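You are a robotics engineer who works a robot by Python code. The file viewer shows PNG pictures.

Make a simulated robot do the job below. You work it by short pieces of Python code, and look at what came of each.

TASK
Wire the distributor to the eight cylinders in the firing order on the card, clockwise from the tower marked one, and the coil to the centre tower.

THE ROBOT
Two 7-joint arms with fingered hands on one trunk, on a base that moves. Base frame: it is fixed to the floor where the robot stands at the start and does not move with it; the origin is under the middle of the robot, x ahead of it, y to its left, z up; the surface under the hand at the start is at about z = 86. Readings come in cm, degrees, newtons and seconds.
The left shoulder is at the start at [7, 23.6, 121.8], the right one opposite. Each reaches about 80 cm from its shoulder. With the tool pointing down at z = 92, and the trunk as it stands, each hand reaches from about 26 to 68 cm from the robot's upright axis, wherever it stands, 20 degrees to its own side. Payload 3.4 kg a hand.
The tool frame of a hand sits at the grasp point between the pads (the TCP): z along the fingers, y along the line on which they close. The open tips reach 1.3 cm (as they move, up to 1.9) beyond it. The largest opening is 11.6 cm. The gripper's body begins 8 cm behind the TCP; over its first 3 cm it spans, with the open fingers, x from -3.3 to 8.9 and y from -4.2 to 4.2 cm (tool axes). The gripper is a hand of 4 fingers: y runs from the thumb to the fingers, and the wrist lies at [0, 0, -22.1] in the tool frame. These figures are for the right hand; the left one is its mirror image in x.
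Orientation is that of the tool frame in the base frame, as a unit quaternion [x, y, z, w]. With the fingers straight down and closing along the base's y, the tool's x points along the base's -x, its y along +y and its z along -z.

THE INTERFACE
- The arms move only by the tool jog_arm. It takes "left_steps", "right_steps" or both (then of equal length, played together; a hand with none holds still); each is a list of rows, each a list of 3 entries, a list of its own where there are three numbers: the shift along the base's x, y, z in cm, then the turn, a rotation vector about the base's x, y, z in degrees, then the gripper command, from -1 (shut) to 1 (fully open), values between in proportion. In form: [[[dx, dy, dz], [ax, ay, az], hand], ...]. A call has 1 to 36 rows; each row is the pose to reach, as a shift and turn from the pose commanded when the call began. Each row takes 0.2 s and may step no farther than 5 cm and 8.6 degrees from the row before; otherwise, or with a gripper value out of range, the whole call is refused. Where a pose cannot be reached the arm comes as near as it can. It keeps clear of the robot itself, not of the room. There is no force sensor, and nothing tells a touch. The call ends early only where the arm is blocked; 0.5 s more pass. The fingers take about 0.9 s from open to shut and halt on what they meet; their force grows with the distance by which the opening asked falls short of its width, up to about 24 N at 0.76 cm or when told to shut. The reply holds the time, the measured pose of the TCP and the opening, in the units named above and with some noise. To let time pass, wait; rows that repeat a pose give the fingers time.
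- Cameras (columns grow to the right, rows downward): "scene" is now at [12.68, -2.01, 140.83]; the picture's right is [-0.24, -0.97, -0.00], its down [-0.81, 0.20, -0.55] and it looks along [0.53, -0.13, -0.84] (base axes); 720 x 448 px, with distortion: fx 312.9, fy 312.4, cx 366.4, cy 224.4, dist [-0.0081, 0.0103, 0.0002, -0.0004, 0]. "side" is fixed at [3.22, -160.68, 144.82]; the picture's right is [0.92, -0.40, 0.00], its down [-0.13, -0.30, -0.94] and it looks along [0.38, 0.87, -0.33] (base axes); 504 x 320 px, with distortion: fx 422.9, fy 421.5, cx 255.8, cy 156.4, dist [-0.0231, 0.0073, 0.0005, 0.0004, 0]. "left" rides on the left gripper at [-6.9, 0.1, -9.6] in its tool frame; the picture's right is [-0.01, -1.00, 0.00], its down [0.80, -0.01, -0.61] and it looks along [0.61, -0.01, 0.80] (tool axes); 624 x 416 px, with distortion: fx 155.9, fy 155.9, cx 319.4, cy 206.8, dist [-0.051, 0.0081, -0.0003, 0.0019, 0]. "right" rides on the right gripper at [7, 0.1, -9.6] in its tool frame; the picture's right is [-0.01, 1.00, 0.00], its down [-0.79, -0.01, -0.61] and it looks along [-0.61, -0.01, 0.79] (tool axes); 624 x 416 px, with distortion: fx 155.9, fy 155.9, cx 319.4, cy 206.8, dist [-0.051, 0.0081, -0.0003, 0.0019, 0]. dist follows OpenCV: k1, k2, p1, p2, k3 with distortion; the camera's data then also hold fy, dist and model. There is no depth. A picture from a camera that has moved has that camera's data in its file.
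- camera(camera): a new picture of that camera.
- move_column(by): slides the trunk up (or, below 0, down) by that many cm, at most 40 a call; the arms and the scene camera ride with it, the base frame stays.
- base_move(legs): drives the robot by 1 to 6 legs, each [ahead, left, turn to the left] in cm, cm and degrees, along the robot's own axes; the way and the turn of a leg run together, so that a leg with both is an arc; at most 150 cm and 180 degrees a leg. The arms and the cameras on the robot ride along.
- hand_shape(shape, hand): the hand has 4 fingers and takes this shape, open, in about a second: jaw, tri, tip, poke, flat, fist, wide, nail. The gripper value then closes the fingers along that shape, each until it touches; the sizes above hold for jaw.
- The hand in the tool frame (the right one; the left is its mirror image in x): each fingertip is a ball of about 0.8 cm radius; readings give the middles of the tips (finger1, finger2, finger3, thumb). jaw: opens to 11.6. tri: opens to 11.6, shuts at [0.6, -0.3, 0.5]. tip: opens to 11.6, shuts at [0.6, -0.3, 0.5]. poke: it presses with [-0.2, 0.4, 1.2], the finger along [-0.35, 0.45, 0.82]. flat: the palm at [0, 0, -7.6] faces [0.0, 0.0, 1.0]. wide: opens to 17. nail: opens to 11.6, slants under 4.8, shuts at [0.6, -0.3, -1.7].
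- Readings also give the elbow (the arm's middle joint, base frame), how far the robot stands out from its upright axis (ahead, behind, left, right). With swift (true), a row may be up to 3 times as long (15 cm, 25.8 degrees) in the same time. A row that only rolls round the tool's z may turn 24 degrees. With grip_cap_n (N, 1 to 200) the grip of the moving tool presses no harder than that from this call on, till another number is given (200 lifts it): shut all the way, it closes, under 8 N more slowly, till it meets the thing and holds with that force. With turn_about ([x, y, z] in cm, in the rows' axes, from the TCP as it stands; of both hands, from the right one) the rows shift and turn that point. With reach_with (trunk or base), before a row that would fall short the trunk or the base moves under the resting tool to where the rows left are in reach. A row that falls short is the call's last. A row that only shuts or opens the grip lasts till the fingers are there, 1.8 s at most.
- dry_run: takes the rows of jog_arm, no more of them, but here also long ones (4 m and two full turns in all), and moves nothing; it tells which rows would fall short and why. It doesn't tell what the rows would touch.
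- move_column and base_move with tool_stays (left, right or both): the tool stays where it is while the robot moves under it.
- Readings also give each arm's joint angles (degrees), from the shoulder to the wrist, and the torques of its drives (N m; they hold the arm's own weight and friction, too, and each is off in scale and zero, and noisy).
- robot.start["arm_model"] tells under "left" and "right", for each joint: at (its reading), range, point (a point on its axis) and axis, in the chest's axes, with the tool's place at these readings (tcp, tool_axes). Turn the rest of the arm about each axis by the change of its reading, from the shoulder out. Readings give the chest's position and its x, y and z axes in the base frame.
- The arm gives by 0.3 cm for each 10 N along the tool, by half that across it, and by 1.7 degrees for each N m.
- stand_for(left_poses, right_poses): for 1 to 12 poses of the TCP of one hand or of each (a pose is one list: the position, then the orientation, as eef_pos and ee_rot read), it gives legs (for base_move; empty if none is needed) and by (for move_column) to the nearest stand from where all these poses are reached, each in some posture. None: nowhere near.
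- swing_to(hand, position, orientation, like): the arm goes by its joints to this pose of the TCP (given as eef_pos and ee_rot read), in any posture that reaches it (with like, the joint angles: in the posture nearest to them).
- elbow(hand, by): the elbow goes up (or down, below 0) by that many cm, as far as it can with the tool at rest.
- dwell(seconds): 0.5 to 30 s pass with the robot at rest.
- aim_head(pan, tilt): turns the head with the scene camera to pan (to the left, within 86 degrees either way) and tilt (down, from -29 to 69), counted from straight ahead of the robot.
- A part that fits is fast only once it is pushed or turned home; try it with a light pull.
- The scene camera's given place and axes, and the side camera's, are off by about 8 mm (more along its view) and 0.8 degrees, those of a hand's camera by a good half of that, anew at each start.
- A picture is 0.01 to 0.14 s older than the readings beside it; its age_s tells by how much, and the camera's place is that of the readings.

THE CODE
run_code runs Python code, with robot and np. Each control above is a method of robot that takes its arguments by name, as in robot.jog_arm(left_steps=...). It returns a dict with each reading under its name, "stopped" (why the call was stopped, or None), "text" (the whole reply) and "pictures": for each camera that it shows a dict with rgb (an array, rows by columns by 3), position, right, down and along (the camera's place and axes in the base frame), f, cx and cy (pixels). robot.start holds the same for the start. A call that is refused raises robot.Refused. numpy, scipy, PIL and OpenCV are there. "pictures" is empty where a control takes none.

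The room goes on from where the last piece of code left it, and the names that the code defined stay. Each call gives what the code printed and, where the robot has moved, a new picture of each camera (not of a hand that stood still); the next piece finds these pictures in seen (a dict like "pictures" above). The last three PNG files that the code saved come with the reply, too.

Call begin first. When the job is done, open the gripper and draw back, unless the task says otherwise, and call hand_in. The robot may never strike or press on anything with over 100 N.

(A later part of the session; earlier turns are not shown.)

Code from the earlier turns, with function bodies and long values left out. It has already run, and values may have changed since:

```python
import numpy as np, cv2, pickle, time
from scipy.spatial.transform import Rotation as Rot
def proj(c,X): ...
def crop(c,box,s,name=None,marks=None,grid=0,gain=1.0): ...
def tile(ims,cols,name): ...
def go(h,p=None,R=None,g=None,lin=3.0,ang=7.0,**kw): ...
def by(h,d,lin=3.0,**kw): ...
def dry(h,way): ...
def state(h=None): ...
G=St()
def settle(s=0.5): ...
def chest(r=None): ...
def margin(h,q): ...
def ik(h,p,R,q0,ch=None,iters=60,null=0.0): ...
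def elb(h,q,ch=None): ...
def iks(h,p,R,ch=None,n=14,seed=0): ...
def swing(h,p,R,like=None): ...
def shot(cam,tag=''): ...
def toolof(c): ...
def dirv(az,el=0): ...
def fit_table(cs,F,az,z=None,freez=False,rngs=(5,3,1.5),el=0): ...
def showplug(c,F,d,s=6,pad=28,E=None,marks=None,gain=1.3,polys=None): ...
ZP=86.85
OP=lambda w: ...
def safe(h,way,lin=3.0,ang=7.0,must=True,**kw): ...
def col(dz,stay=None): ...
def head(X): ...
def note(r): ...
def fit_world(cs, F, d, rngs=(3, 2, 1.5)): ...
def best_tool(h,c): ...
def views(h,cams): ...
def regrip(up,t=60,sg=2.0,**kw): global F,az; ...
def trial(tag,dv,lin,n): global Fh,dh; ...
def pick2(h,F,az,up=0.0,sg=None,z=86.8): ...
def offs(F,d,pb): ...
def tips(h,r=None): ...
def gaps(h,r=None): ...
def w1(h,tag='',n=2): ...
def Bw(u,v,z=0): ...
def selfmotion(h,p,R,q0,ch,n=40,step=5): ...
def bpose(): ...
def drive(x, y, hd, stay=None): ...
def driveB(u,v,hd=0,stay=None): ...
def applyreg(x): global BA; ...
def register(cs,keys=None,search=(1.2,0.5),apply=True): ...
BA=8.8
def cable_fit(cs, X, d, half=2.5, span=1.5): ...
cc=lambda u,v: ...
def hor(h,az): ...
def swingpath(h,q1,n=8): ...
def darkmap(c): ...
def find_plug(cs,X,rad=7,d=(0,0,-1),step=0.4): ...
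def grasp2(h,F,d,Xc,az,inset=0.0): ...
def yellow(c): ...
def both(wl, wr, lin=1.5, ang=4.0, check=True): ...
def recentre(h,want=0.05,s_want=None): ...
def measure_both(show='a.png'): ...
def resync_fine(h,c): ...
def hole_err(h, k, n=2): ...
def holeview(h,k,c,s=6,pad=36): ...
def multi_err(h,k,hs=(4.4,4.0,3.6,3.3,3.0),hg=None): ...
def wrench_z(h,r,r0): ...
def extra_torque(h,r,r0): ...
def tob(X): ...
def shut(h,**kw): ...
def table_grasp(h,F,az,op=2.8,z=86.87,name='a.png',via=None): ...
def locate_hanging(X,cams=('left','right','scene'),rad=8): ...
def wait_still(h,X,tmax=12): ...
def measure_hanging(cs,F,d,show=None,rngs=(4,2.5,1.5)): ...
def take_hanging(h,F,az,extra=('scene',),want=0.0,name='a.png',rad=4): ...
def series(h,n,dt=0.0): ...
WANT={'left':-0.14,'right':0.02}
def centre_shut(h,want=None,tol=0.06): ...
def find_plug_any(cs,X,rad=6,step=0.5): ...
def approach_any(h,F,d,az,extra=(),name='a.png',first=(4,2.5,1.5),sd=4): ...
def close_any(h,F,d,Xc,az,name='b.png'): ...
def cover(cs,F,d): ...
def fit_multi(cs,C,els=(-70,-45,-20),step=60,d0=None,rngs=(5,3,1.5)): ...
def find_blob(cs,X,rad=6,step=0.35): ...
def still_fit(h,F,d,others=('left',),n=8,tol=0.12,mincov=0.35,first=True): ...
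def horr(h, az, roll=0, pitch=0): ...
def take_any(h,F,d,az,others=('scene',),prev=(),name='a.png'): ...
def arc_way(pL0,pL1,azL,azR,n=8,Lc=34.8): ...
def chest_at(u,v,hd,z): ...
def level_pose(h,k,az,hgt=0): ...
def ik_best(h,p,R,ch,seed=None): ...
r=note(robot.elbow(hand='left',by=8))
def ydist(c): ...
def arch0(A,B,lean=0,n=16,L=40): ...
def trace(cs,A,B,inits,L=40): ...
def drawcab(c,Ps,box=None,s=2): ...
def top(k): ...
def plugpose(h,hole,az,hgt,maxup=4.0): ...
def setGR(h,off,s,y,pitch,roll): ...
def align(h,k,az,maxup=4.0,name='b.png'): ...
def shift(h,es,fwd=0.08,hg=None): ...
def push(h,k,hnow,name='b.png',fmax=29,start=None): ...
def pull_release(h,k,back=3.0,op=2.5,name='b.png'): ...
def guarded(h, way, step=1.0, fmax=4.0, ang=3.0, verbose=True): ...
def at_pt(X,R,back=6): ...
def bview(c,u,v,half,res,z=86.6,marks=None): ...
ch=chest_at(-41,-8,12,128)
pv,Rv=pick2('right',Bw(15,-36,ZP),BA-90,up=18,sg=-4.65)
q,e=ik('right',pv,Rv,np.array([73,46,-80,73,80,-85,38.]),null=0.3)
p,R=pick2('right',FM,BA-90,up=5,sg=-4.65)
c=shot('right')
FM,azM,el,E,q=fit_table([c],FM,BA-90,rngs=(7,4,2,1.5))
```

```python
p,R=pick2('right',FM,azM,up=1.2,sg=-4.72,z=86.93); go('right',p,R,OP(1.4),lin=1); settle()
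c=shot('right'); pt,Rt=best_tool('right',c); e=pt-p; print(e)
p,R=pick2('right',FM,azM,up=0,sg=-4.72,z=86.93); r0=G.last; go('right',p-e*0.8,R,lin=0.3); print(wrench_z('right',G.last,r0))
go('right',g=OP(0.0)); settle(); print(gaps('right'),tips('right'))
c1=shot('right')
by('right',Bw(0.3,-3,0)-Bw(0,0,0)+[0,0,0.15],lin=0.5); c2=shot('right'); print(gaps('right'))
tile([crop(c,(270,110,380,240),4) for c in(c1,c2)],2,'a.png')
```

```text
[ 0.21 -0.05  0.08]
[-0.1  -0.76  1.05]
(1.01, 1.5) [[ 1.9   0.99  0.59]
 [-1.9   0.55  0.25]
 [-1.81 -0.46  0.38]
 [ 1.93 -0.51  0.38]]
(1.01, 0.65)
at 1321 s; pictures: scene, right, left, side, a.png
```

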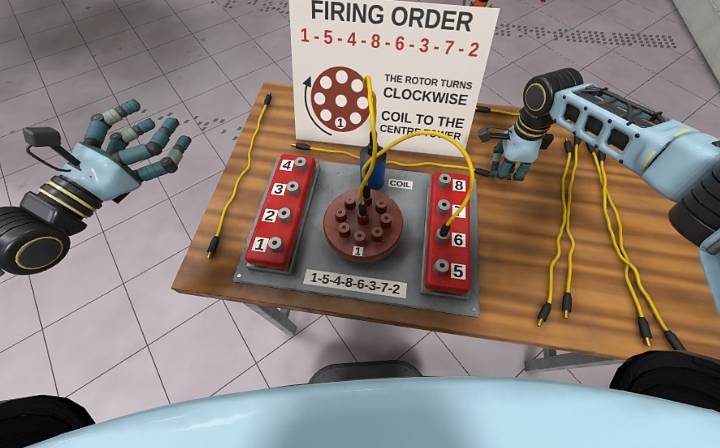

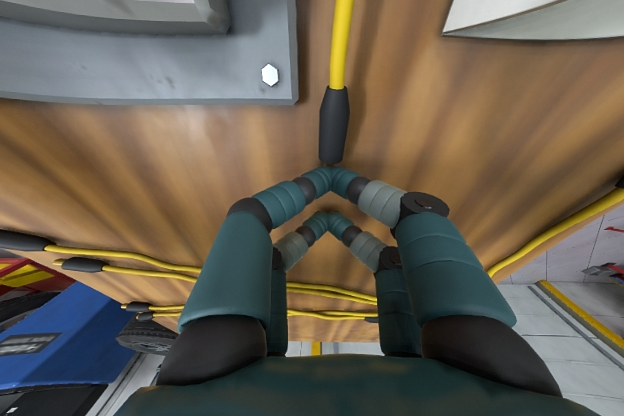

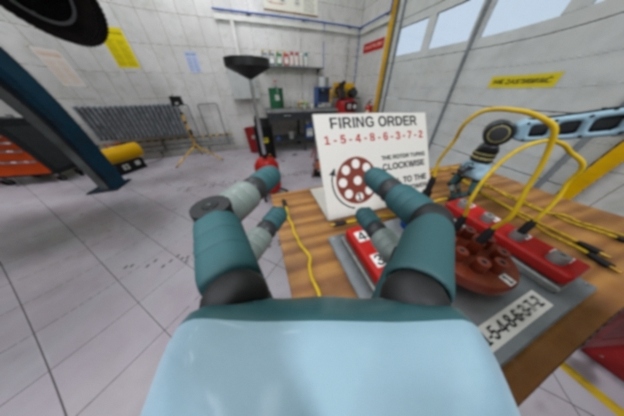

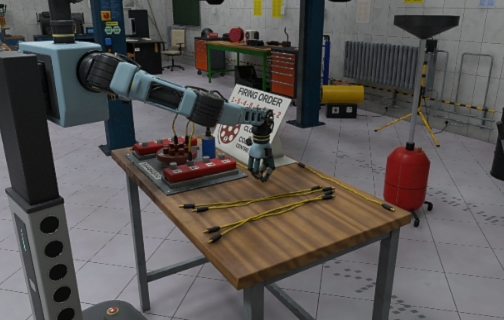

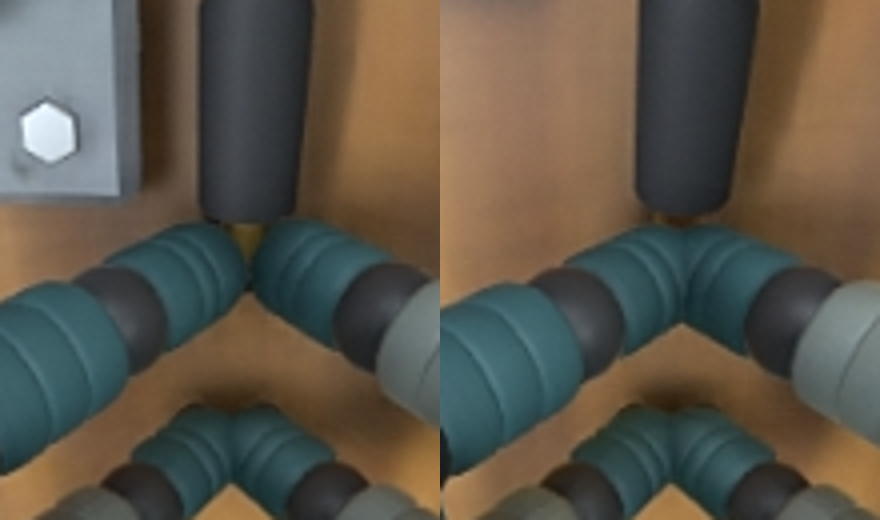

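```python
go('right',g=OP(2.6)); by('right',[0,0,2.0],lin=0.7); settle()
c=shot('right'); FM,azM,el,E,q=fit_table([c],FM+Bw(0.3,-2.7,0)-Bw(0,0,0),azM,rngs=(8,5,3,1.5)); print(tob(FM),azM-BA,q)
showplug(c,FM,dirv(azM),5,50,E=E[0]).save('a.png')
if q[0]>50 and q[1]<0.3:
    p,R=pick2('right',FM,azM,up=1.5,sg=1.2-3.8,z=86.87); go('right',p,R,lin=1); settle()
    c=shot('right'); pt,Rt=best_tool('right',c); e=pt-p; print(e)
    p,R=pick2('right',FM,azM,up=0,sg=1.2-3.8,z=86.87); r0=G.last; go('right',p-e*0.8,R,lin=0.3); print(wrench_z('right',G.last,r0))
    go('right',g=OP(0.5)); settle(); print(gaps('right'))
    by('right',Bw(0,-3,0)-Bw(0,0,0)+[0,0,0.2],lin=0.6); print(gaps('right'))
    by('right',Bw(-1,-5,0)-Bw(0,0,0),lin=0.6); print(gaps('right'))
    by('right',[0,0,-0.2]); go('right',g=OP(2.8)); by('right',[0,0,4],lin=1)
```

```text
[ 19.78 -26.49  86.85] -89.88849760977119 (154, 0.05)
[ 0.19 -0.05  0.08]
[-0.56 -0.09  2.93]
(1.13, 2.34)
(1.13, 2.34)
(1.13, 2.34)
at 1336 s; pictures: scene, right, left, side, a.png
```

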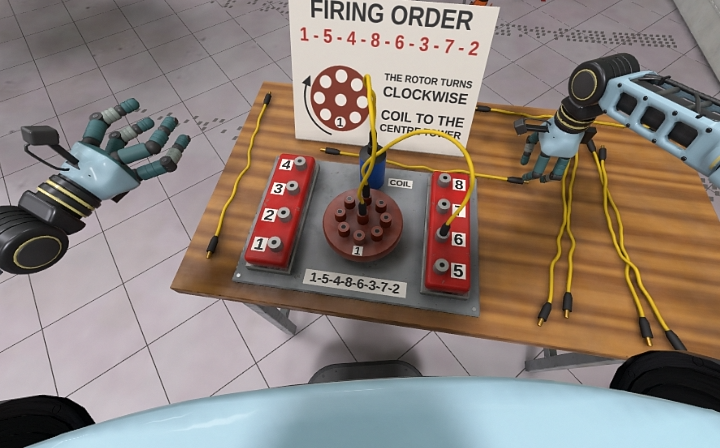

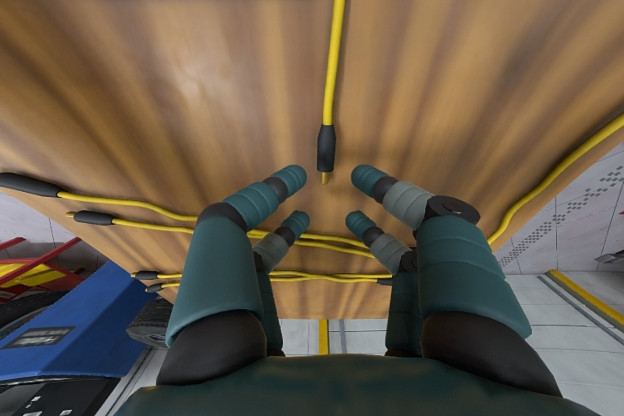

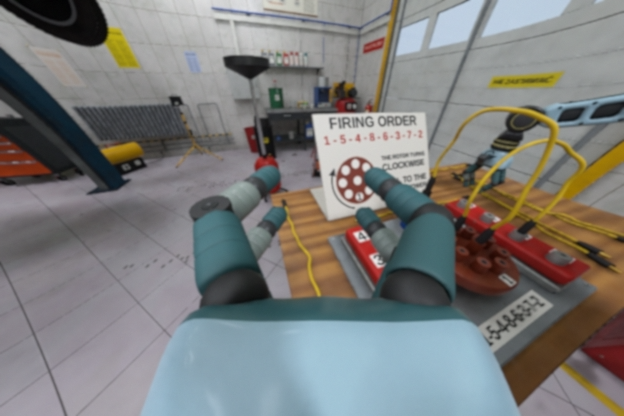

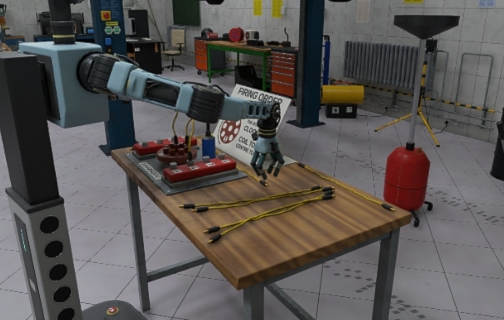

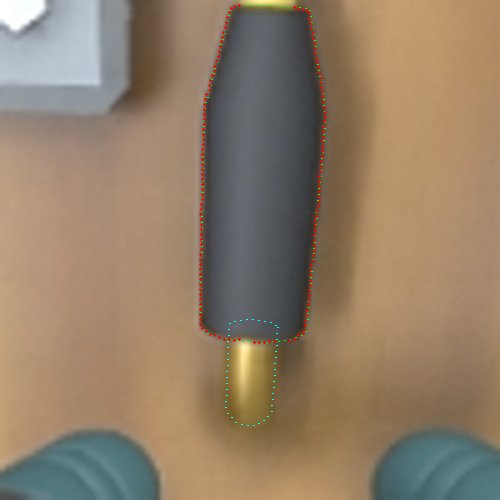

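```python
table_grasp('right',Bw(18.8,-34.5,ZP),azM-3)
p,R=G.cmd['right']
safe('right',[(Bw(17,-39,95),None,None),(Bw(15,-44,103),None,None)],lin=1.0); print(gaps('right'))
col(15); print(gaps('right')); state()
```

```text
plug [ 61.83 -36.9   86.85] -82.9 (78, 0.05)
table off 0.10 s 2.07 y 0.13 pitch -89.9 roll -0.1 tip [-5.32  0.13  0.58]
open 1340.9 off 0.12 s 2.07 y -0.02 pitch -91.8 roll 0.0 tip [-5.32 -0.02  0.5 ] (4.47, 4.45) 0.05
(2.27, 1.87) [ 1.95  1.09  0.52 -1.95  1.28  0.45 -1.81 -0.99  0.38  1.84 -0.78  0.67]
shut 1343.4 off 0.52 s 2.17 y 0.12 pitch -96.6 roll -2.2 tip [-5.46 -0.02  0.59] (2.27, 1.87) 0.08
lifted 1345.0 off 0.48 s 2.12 y 0.11 pitch -94.7 roll -2.0 tip [-5.4  -0.01  0.68] (2.27, 1.87) 0.06
(2.41, 1.93)
(2.41, 1.93)
left p [ 35.31  26.33 125.93] dcmd [ 0.06 -0.03 -0.07] dang [-0.15  0.18  0.  ] open 5.99 jaw J [36.1, 93.9, -71.8, 118.4, 70.0, 32.6, 93.8] elb [-11.86, 31.79, 142.98]
right p [ 59.8  -46.88 117.93] dcmd [ 0.07 -0.12 -0.07] dang [-0.25  0.07  0.06] open 0.0 jaw J [70.4, 74.2, -70.9, 83.1, 84.6, -89.6, 21.7] elb [31.55, -58.72, 140.78]
t 1353.2 base [-1.71, -18.66, 20.7] chest [-1.31, -19.03, 143.18]
at 1353 s; pictures: scene, right, left, side, a.png
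```

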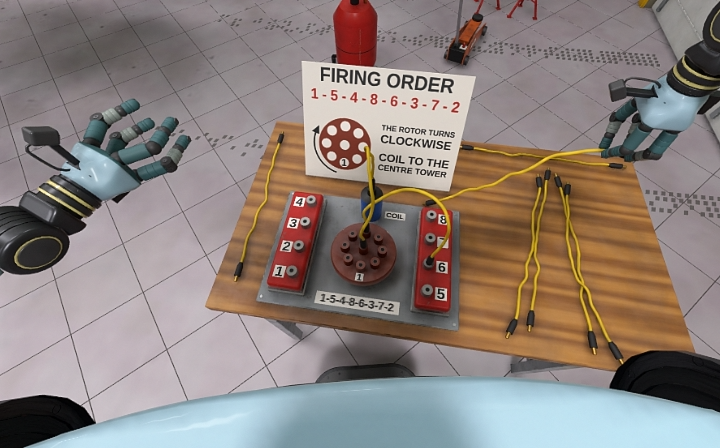

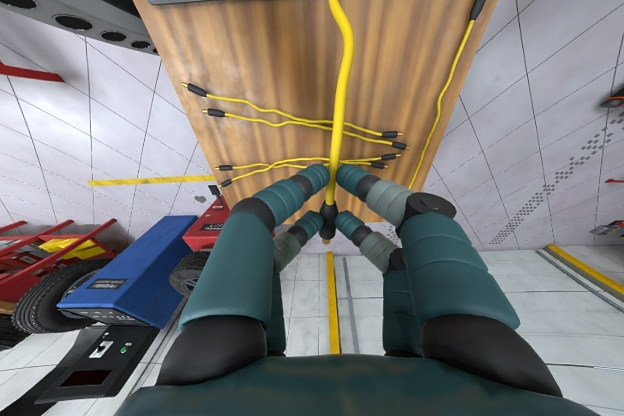

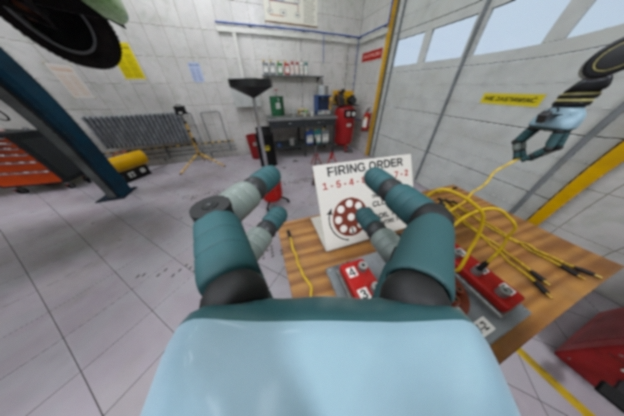

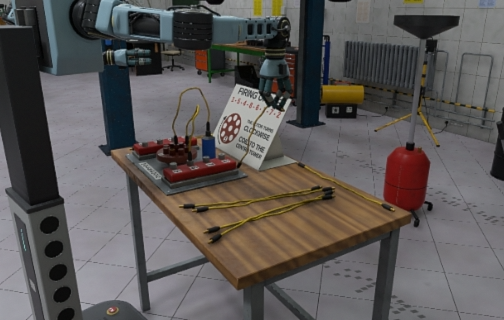

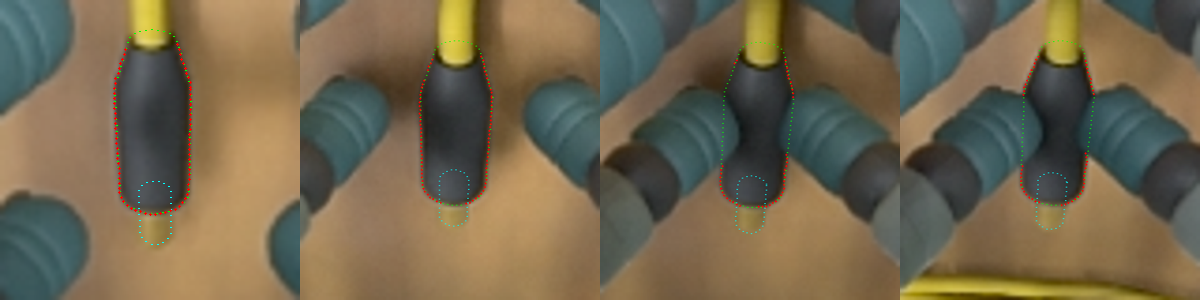

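```python
w1('right').save('a.png')
for az in(20,40,60):
    w=[(Bw(13,-48,129),Rot.from_rotvec((horr('right',az,178)*G.cmd['right'][1].inv()).as_rotvec()*0.5)*G.cmd['right'][1],-1),(Bw(10,-52,141),horr('right',az,178),-1)]
    print(az,np.degrees((horr('right',az,178)*G.cmd['right'][1].inv()).magnitude()),w[0][1].apply([1,0,0]),dry('right',w)[:200])
```

```text
1353.2 off 0.57 s 2.11 y 0.07 pitch -87.4 roll -2.0 tip [-5.33 -0.05  1.21] (2.41, 1.93) 0.09
20 132.02262723261532 [-0.49  0.6  -0.63] every row is in reach
right fingertips at the last pose, as now bent (base frame): [[55.9, -54.1, 139.1], [55.8, -54.2, 142.9], [56.9, -56.3, 142.8], [56.8, -55.7, 139.0]]
40 145.094787536977 [-0.57  0.56 -0.6 ] every row is in reach
right fingertips at the last pose, as now bent (base frame): [[55.4, -54.2, 139.1], [55.3, -54.4, 142.9], [57.1, -55.9, 142.8], [56.9, -55.4, 139.0]]
60 158.7751456115077 [-0.66  0.51 -0.56] every row is in reach
right fingertips at the last pose, as now bent (base frame): [[55.0, -54.5, 139.1], [55.0, -54.7, 142.9], [57.2, -55.5, 142.8], [56.8, -55.1, 139.0]]
at 1354 s; pictures: scene, side, a.png
```

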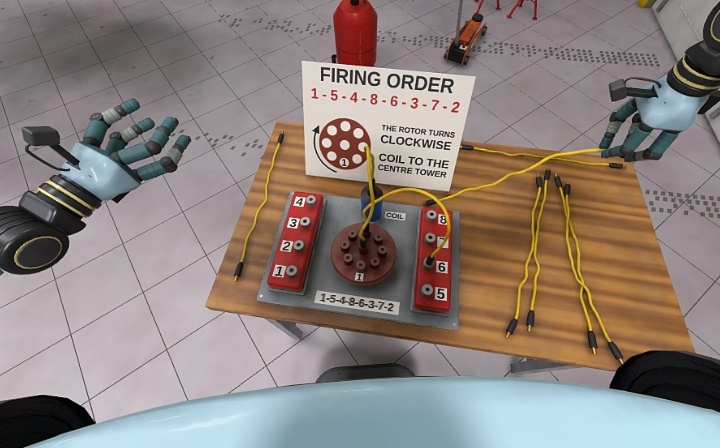

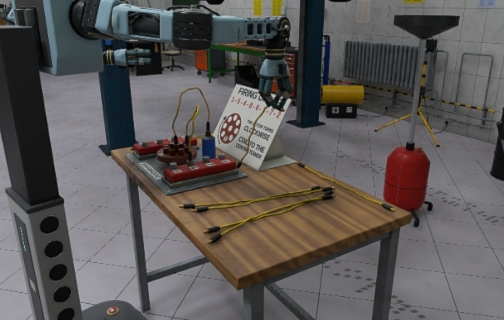

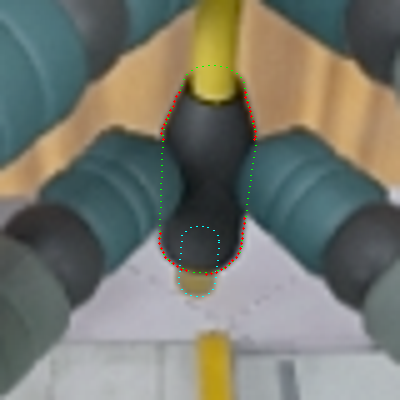

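```python
Rf=horr('right',45,178); R0=G.cmd['right'][1]; rv=(Rf*R0.inv()).as_rotvec()
safe('right',[(Bw(17,-50,126),Rot.from_rotvec(rv*0.35)*R0,None),(Bw(13,-52,132),Rot.from_rotvec(rv*0.7)*R0,None),(Bw(10,-52,141),Rf,None)],lin=0.8,ang=3.5); settle(2); print(gaps('right')); state()
```

```text
(1.24, 1.82)
left p [ 35.37  26.21 126.07] dcmd [ 0.12 -0.15  0.07] dang [-0.07  0.09  0.08] open 5.99 jaw J [36.2, 93.9, -71.6, 118.3, 70.0, 32.3, 94.0] elb [-11.91, 31.48, 142.92]
right p [ 56.1  -55.4  141.03] dcmd [0.09 0.03 0.03] dang [ 0.18 -0.01 -0.17] open 0.0 jaw J [144.1, 124.1, -114.3, 87.4, 142.3, -70.1, -156.2] elb [15.44, -63.22, 131.83]
t 1365.6 base [-1.71, -18.66, 20.7] chest [-1.39, -18.97, 143.12]
at 1366 s; pictures: scene, right, left, side
```

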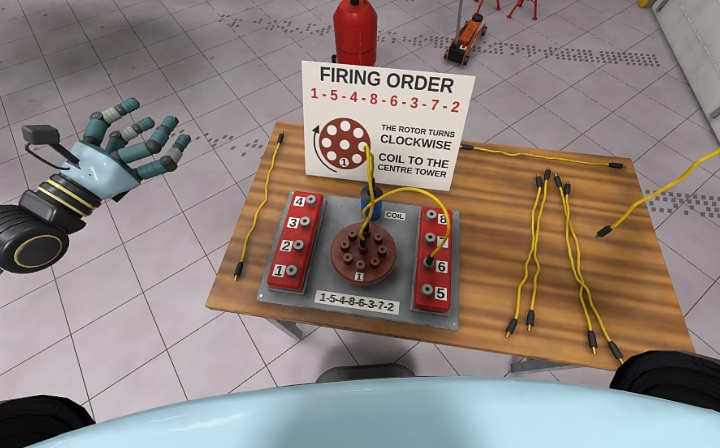

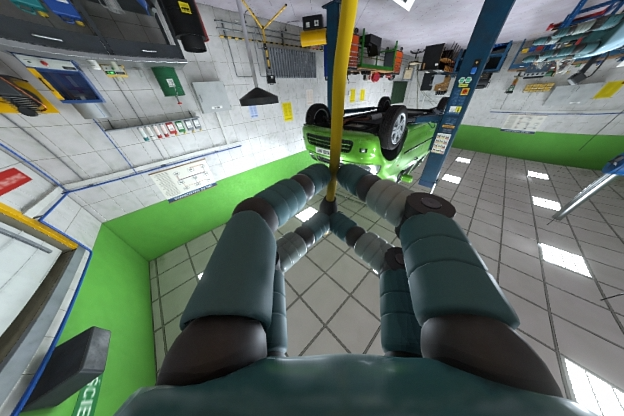

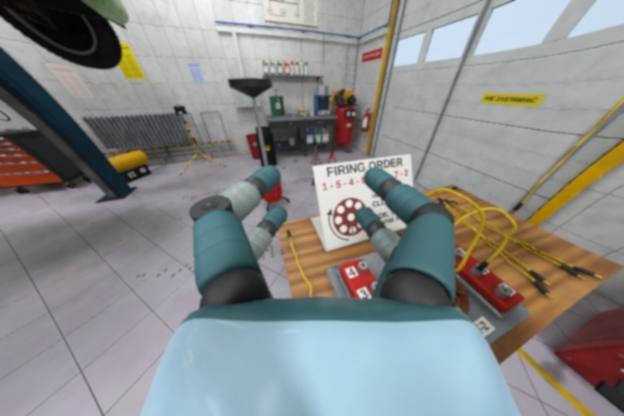

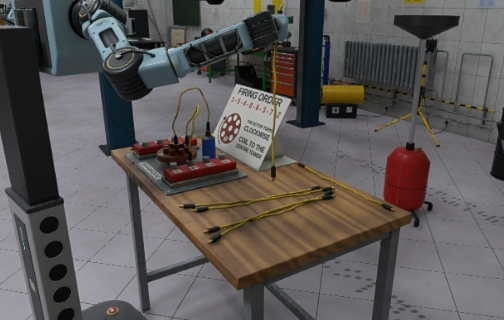

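```python
by('left',[0,0,2])
driveB(-44,-52,0,'right'); head(Bw(10,-48,112)); state(); print(gaps('right'),tob(G.cmd['left'][0]),tob(G.cmd['right'][0]))
```

```text
left p [ 43.48  -2.36 128.02] dcmd [-0.21  0.08  0.02] dang [-0.14  0.18 -0.01] open 5.99 jaw J [37.3, 96.4, -70.0, 120.8, 70.8, 30.5, 95.3] elb [-3.52, 8.09, 144.07]
right p [ 56.1  -55.31 141.07] dcmd [0.09 0.12 0.07] dang [0.08 0.21 0.02] open 0.0 jaw J [140.1, 108.9, -137.6, 130.1, 132.2, -16.2, -139.4] elb [18.41, -90.97, 136.24]
t 1375.0 base [2.09, -43.2, 14.5] chest [2.17, -43.37, 143.11]
(1.25, 1.89) [  5.93   2.25 128.  ] [ 10. -52. 141.]
at 1375 s; pictures: scene, right, left, side
```

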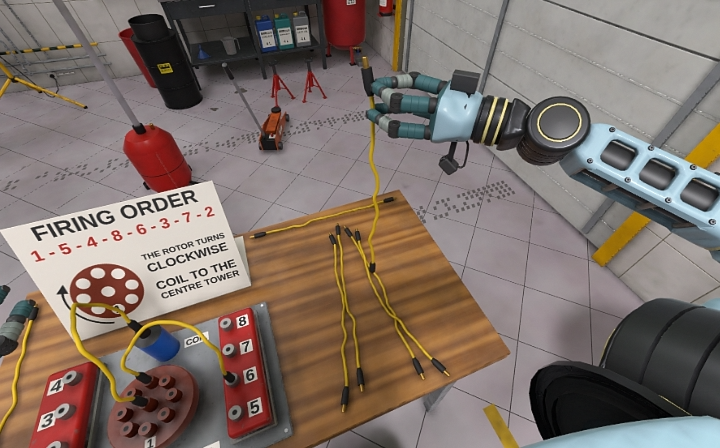

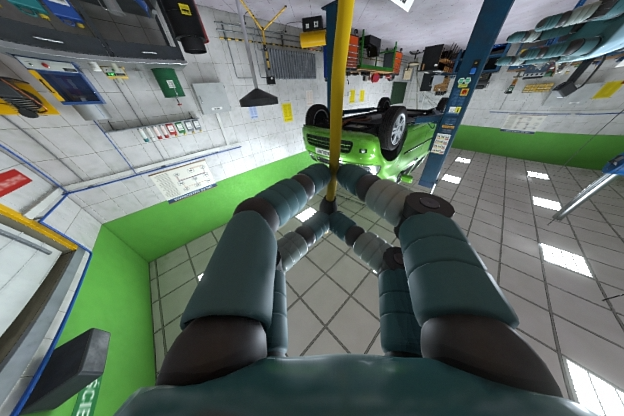

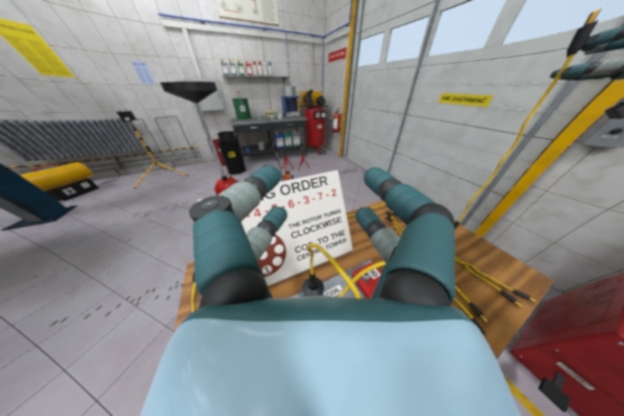

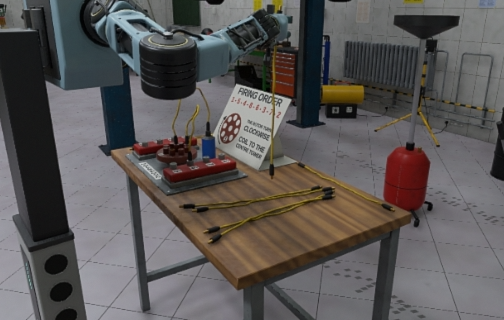

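```python
safe('right',[(Bw(14,-50,141),horr('right',55,178),None)],lin=0.8,ang=3); state('right')
r=driveB(-44,-52,0,'right'); print(r['text'][-400:]); state(); print(gaps('right'),tob(G.cmd['left'][0]),tob(G.cmd['right'][0]))
```

```text
NOT REACHABLE: right hand would fall short: row 1 (row 1: joint 3, 5 at its end (1 is at the shoulder); short by 1.9 cm and 4.0 degrees; another posture of the arm reaches the last pose; with reach_with the robot looks for a place from which the rows are in reach)
Traceback (most recent call last):
  File "code150", line 1, in <module>
    safe('right',[(Bw(14,-50,141),horr('right',55,178),None)],lin=0.8,ang=3); state('right')
    ~~~~^^^^^^^^^^^^^^^^^^^^^^^^^^^^^^^^^^^^^^^^^^^^^^^^^^^^^^^^^^^^^^^^^^^^
RuntimeError: not reachable
at 1376 s; pictures: scene, side
```

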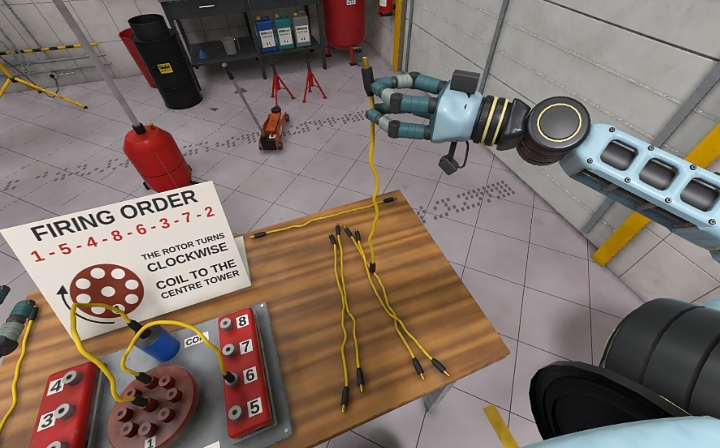

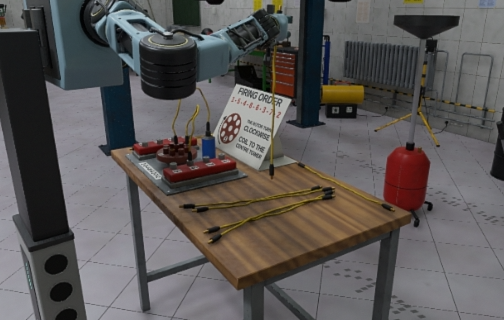

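```python
r=note(robot.elbow(hand='right',by=10)); state('right')
p,R=G.cmd['right']
sm=selfmotion('right',p,R,np.array(G.last['right_joint angles']),chest(),n=14,step=10)
for q in sm: print(q.round(),tob(elb('right',q)).round())
```

```text
right p [ 56.1  -55.31 141.07] dcmd [0.09 0.12 0.07] dang [0.08 0.21 0.02] open 0.0 jaw J [117.5, 103.8, -118.3, 130.1, 160.2, -12.1, -163.4] elb [18.46, -91.56, 139.54]
t 1377.4 base [2.09, -43.2, 14.5] chest [2.15, -43.19, 143.01]
[ 119.  104. -120.  130.  161.  -13. -165.] [-33. -82. 140.]
[ 127.  105. -127.  130.  151.  -14. -156.] [-33. -81. 139.]
[ 110.  103. -113.  130.  171.  -12. -174.] [-33. -82. 141.]
at 1377 s; pictures: scene, side
```

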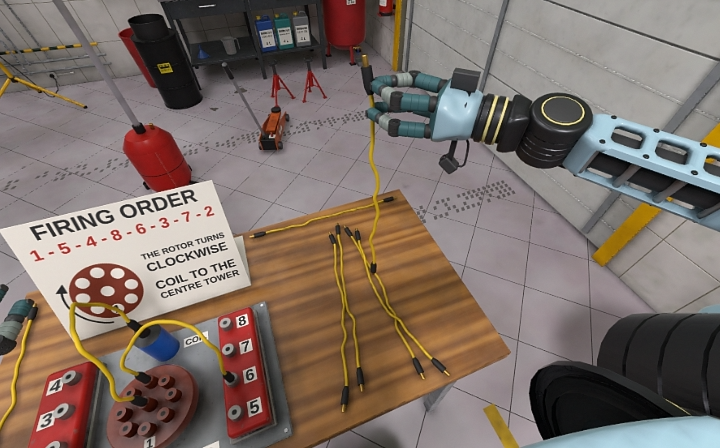

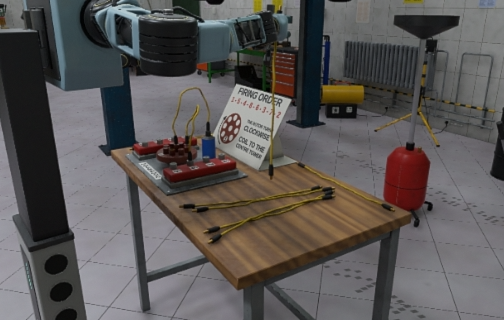

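```python
q,e=ik('right',p,R,np.array([105,102,-108,130,0,12,0.])); print(q,e); sp=swingpath('right',q,8); print(np.abs(sp-p).max(0))
if np.abs(sp-p).max()<8:
    swing('right',p,R,like=q); state('right'); print(gaps('right')); settle(1.5)
    r=driveB(-44,-52,0,'right'); print(r['text'][-300:]); state(); print(gaps('right'),tob(G.cmd['left'][0]),tob(G.cmd['right'][0]))
```

```text
[ 104.14  102.69 -106.99  129.53   -1.97   12.05   -0.38] 0.00920702508405282
[3.32 2.99 1.8 ]
right p [ 56.11 -55.51 141.01] dcmd [ 0.1  -0.08  0.01] dang [ 0.22  0.1  -0.06] open 0.0 jaw J [89.4, 102.5, -91.6, 130.3, 7.9, 11.6, -7.3] elb [18.24, -91.5, 142.07]
t 1382.3 base [2.09, -43.2, 14.5] chest [2.01, -43.42, 142.07]
(1.17, 1.89)
]
trunk travel left (down, up): [-92.7, 1.3]
robot x, y, heading: [2.03, -47.07, 13.3]
stands out: [54.1, 26.3, 57.5, 57.5]
chest position: [2.46, -47.02, 142.09]
chest axes: [[0.9727, 0.2321, -0.0016], [-0.2321, 0.9727, -0.0003], [0.0015, 0.0007, 1.0]]
head pan, tilt: [-27.1, 48.6]
cut short: leg 1
left p [ 44.46  -6.79 127.99] dcmd [-0.01  0.4  -0.01] dang [-0.13  0.19 -0.11] open 5.99 jaw J [28.5, 98.3, -60.5, 121.9, 72.7, 30.7, 95.3] elb [-2.32, 4.09, 144.21]
right p [ 55.95 -55.36 141.05] dcmd [-0.06  0.07  0.05] dang [ 0.04  0.1  -0.09] open 0.0 jaw J [98.2, 95.0, -100.0, 132.2, 15.5, 3.1, -15.2] elb [21.47, -95.0, 141.91]
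t 1386.2 base [2.03, -47.07, 13.3] chest [2.46, -47.02, 142.09]
(1.17, 1.89) [  5.98  -2.56 128.  ] [ 10. -52. 141.]
at 1386 s; pictures: scene, left, side
```

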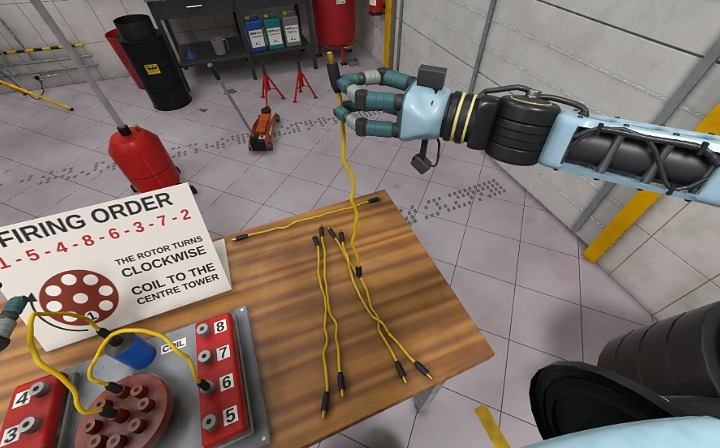

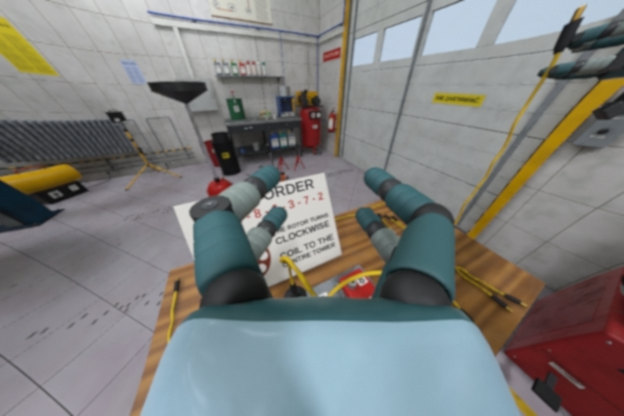

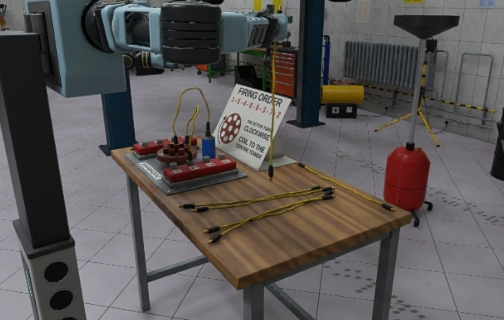

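```python
safe('right',[(Bw(15,-38,141),horr('right',72,178),None)],lin=0.8,ang=3); state('right')
driveB(-44,-52,0); head(Bw(10,-48,112)); settle(2); state(); print(gaps('right'),tob(G.cmd['left'][0]),tob(G.cmd['right'][0]))
```

```text
right p [ 58.85 -40.65 141.09] dcmd [0.04 0.18 0.09] dang [-0.19  0.37 -0.03] open 0.0 jaw J [96.4, 59.2, -99.4, 101.6, 11.5, 25.8, -8.0] elb [35.46, -86.09, 143.65]
t 1393.1 base [2.04, -47.08, 13.3] chest [2.44, -46.95, 141.96]
resync left [ 0.4   0.32 -0.11]
left p [ 48.04 -26.68 127.97] dcmd [-0.11 -0.04  0.08] dang [-0.06  0.1   0.1 ] open 5.99 jaw J [28.5, 98.5, -60.5, 122.0, 72.8, 30.9, 95.2] elb [2.12, -11.92, 144.02]
right p [ 59.76 -61.77 140.99] dcmd [ 0.3  -0.16 -0.01] dang [-0.    0.08 -0.29] open 0.0 jaw J [96.1, 59.3, -99.2, 101.6, 11.7, 25.7, -8.3] elb [32.83, -105.22, 143.28]
t 1398.9 base [2.38, -63.48, 8.9] chest [3.11, -63.45, 142.05]
(1.17, 1.89) [  6.64 -22.34 127.89] [ 12.47 -58.63 141.  ]
at 1399 s; pictures: scene, right, left, side
```

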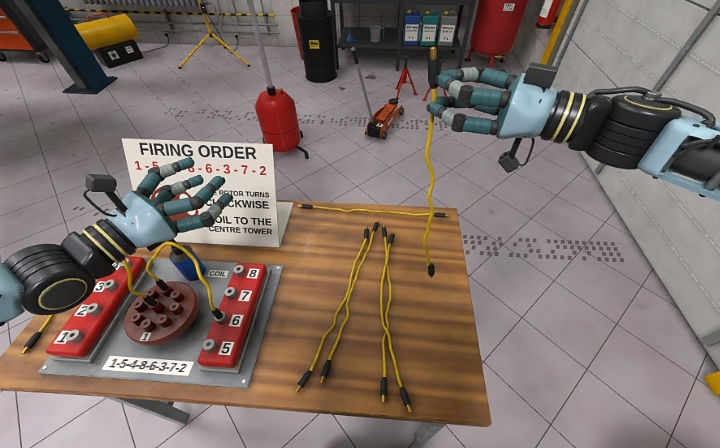

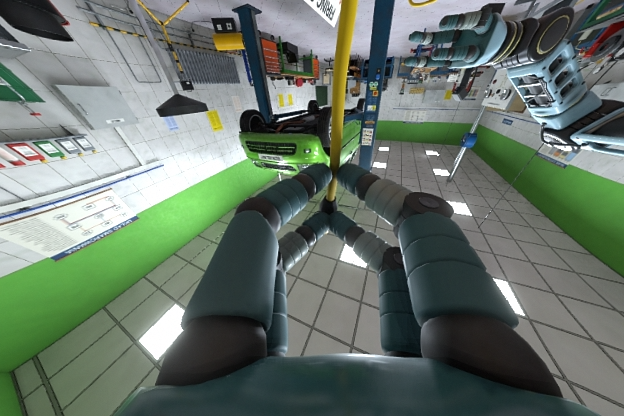

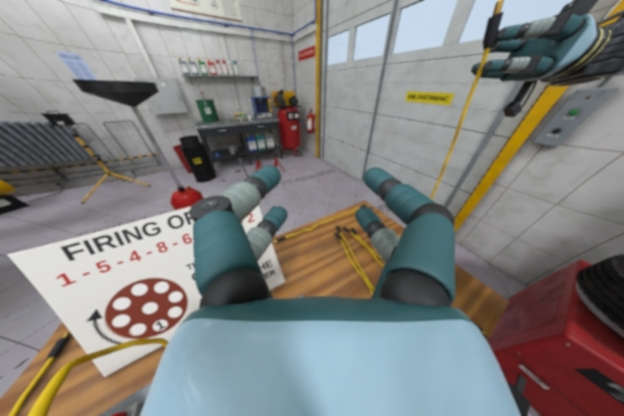

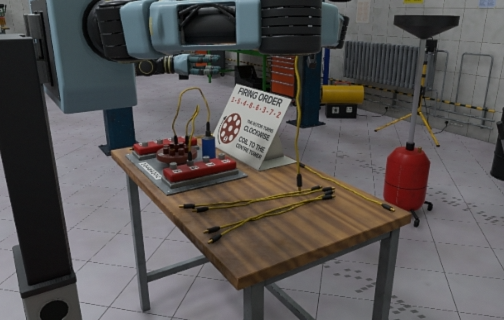

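```python
safe('right',[(Bw(10,-55,142),horr('right',64,178),None)],lin=0.7,ang=2)
safe('left',[(Bw(4,-44,124),hor('left',-35),OP(8)),(Bw(2,-48,103),hor('left',-38),None)],lin=2.5); settle(2); state('left')
cs=[shot('left'),shot('scene')]
C=find_blob(cs,Bw(10,-55,101),rad=5); print(tob(C)); F,d,cv=fit_multi(cs,C,d0=np.array([0,0,-1.]))
F,d,cs=still_fit('left',F,d,others=('scene',))
tile([showplug(c,F,d,6,34) for c in cs],4,'a.png'); print(gaps('right'))
```

```text
left p [ 47.61 -52.72 103.15] dcmd [ 0.12 -0.02  0.15] dang [ 0.08 -0.02  0.3 ] open 7.99 jaw J [21.3, 39.3, -80.4, 90.3, 75.2, 39.7, 54.3] elb [12.61, -22.74, 121.08]
t 1412.6 base [2.38, -63.48, 8.9] chest [3.16, -63.51, 142.13]
[  9.59 -54.68 100.55]
  multi [ 56.51 -58.03  98.48] [125.4 -86.1] cover [0.85 0.41] y 0.22
  multi [ 56.42 -58.21  98.48] [ 98.3 -88.2] cover [0.9  0.48] y 0.26
  still 7 [ 55.93 -58.42  98.77] [  7.2 -88.6] cover [0.88 0.7 ]
(1.24, 1.75)
at 1424 s; pictures: scene, right, left, side, a.png
```

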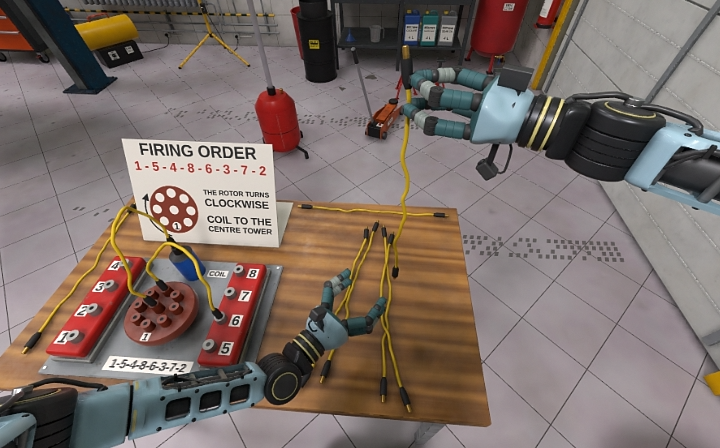

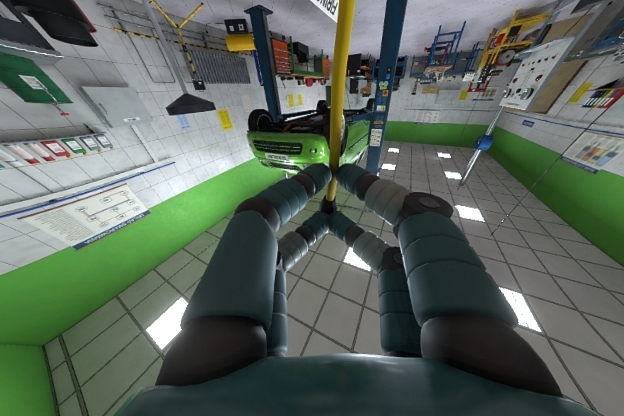

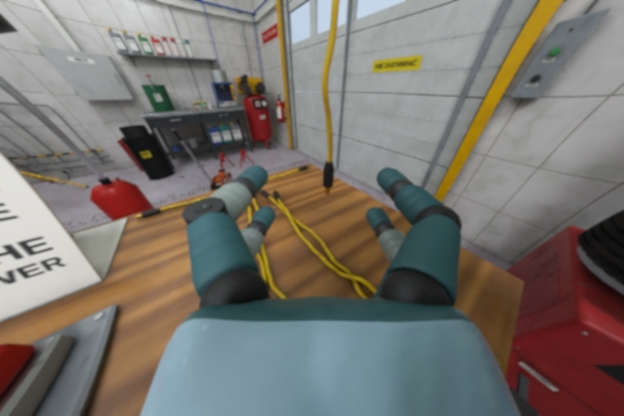

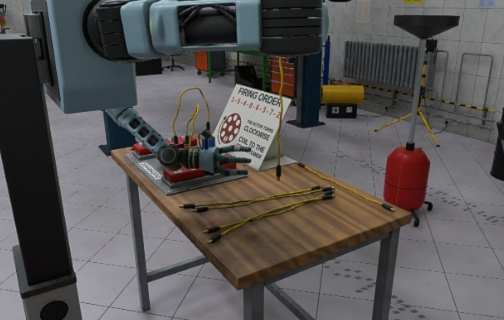

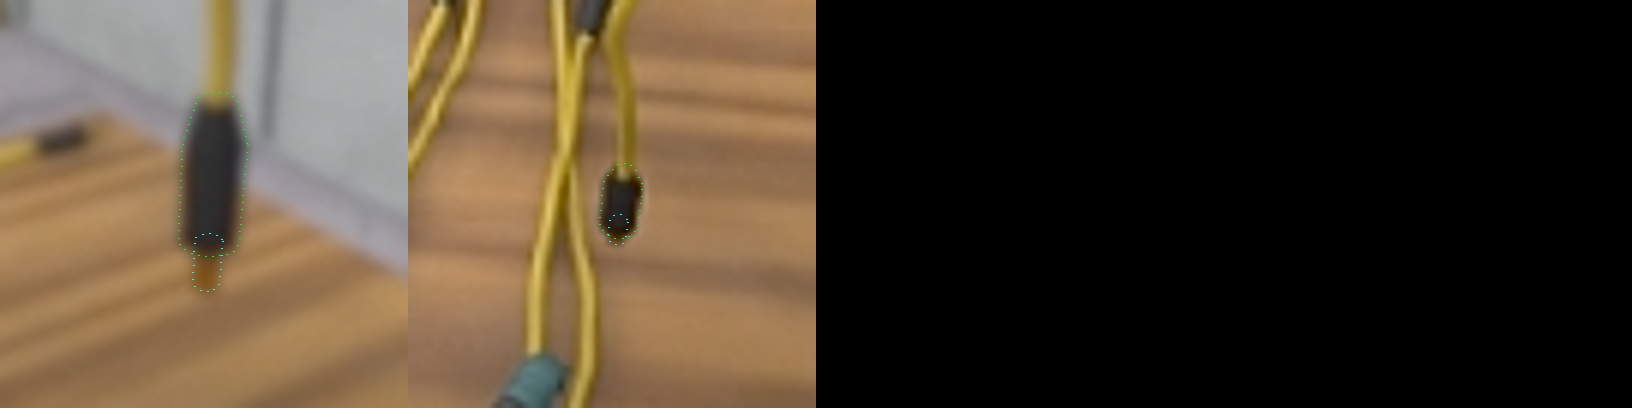

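```python
c_prev=cs[0]
p,R=grasp2('left',F,np.array([0,0,-1.]),F+[0,0,5.9],-38,0)
safe('left',[(p-R.apply([0,0,2]),R,OP(6))],lin=1.2); settle(8)
def sway(h,F,d,n=6):
    o=[]
    for i in range(n):
        c=shot(h); F1,d1,E,q=fit_world([c],F,d,(6,3,1.5)); p,R=toolof(c); o.append(np.r_[G.last['time_s'],R.inv().apply(F1-p),q[0][0]]); settle(0.5)
    return np.array(o)
print(sway('left',F,d))
```

```text
[[1434.3     4.04   -0.22    2.4    74.  ]
 [1435.1     4.03   -0.16    2.31   77.  ]
 [1435.6     4.     -0.1     2.3    74.  ]
 [1436.4     4.05   -0.21    2.43   70.  ]
 [1436.9     4.05   -0.16    2.35   75.  ]
 [1437.5     4.08   -0.17    2.41   76.  ]]
at 1438 s; pictures: scene, right, left, side
```

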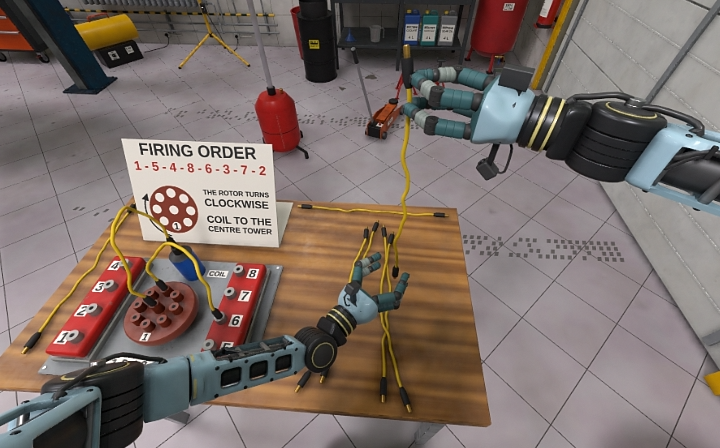

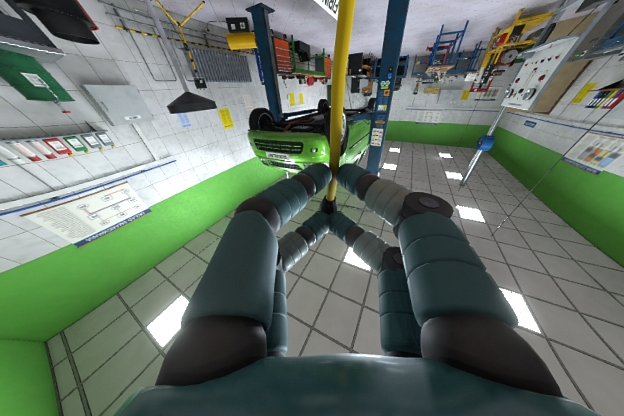

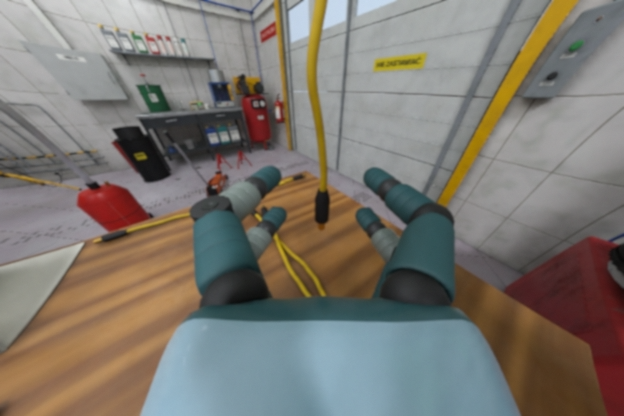

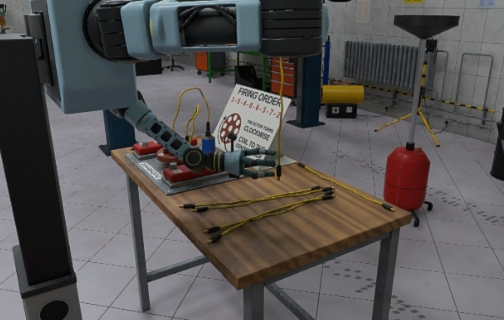

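```python
WANT['left']=-0.15
F,d,cs=still_fit('left',F,d,others=('scene',)); cs=cs+[c_prev]
F,d,Xc=measure_hanging(cs[:2],F,d,None,(2.5,1.5))
tile([showplug(c,F,d,5,34,marks=[proj(c,Xc)]) for c in cs],5,'a.png')
close_any('left',F,d,Xc,-38)
```

```text
still 2 [ 55.74 -58.48  98.92] [ 28.  -89.3] cover [0.8  0.79]
  plug [ 55.73 -58.48  98.91] [ 54.8 -89.4] ([71, 28], 0.06) cable off [-0.1   0.13  0.01] [0.59 0.27]
  pred off 0.04 s 2.22 y 0.16 pitch 92.2 roll 0.8 tip [5.47 0.2  0.39] cable [-1.79  0.17  0.51]
  open [ 0.06  2.29 -0.01] spread 0.16 [93.8  0.8] ([79], 0.04)
  open [-0.23  2.04  0.04] spread 0.21 [94.2  0.9] ([81], 0.04)
  open [-0.11  2.13 -0.09] spread 0.10 [93.4  0.9] ([84], 0.04)
(2.34, 1.89) [-1.94  1.08  0.45  1.87  1.05  0.31  1.87 -1.29  0.36 -1.79 -0.81  0.59]
shut 1455.1 off -0.10 s 2.23 y -0.12 pitch 100.3 roll -3.9 tip [ 5.4  -0.36 -0.25] (2.34, 1.89) 0.15
at 1455 s; pictures: scene, left, side, a.png, b.png
```

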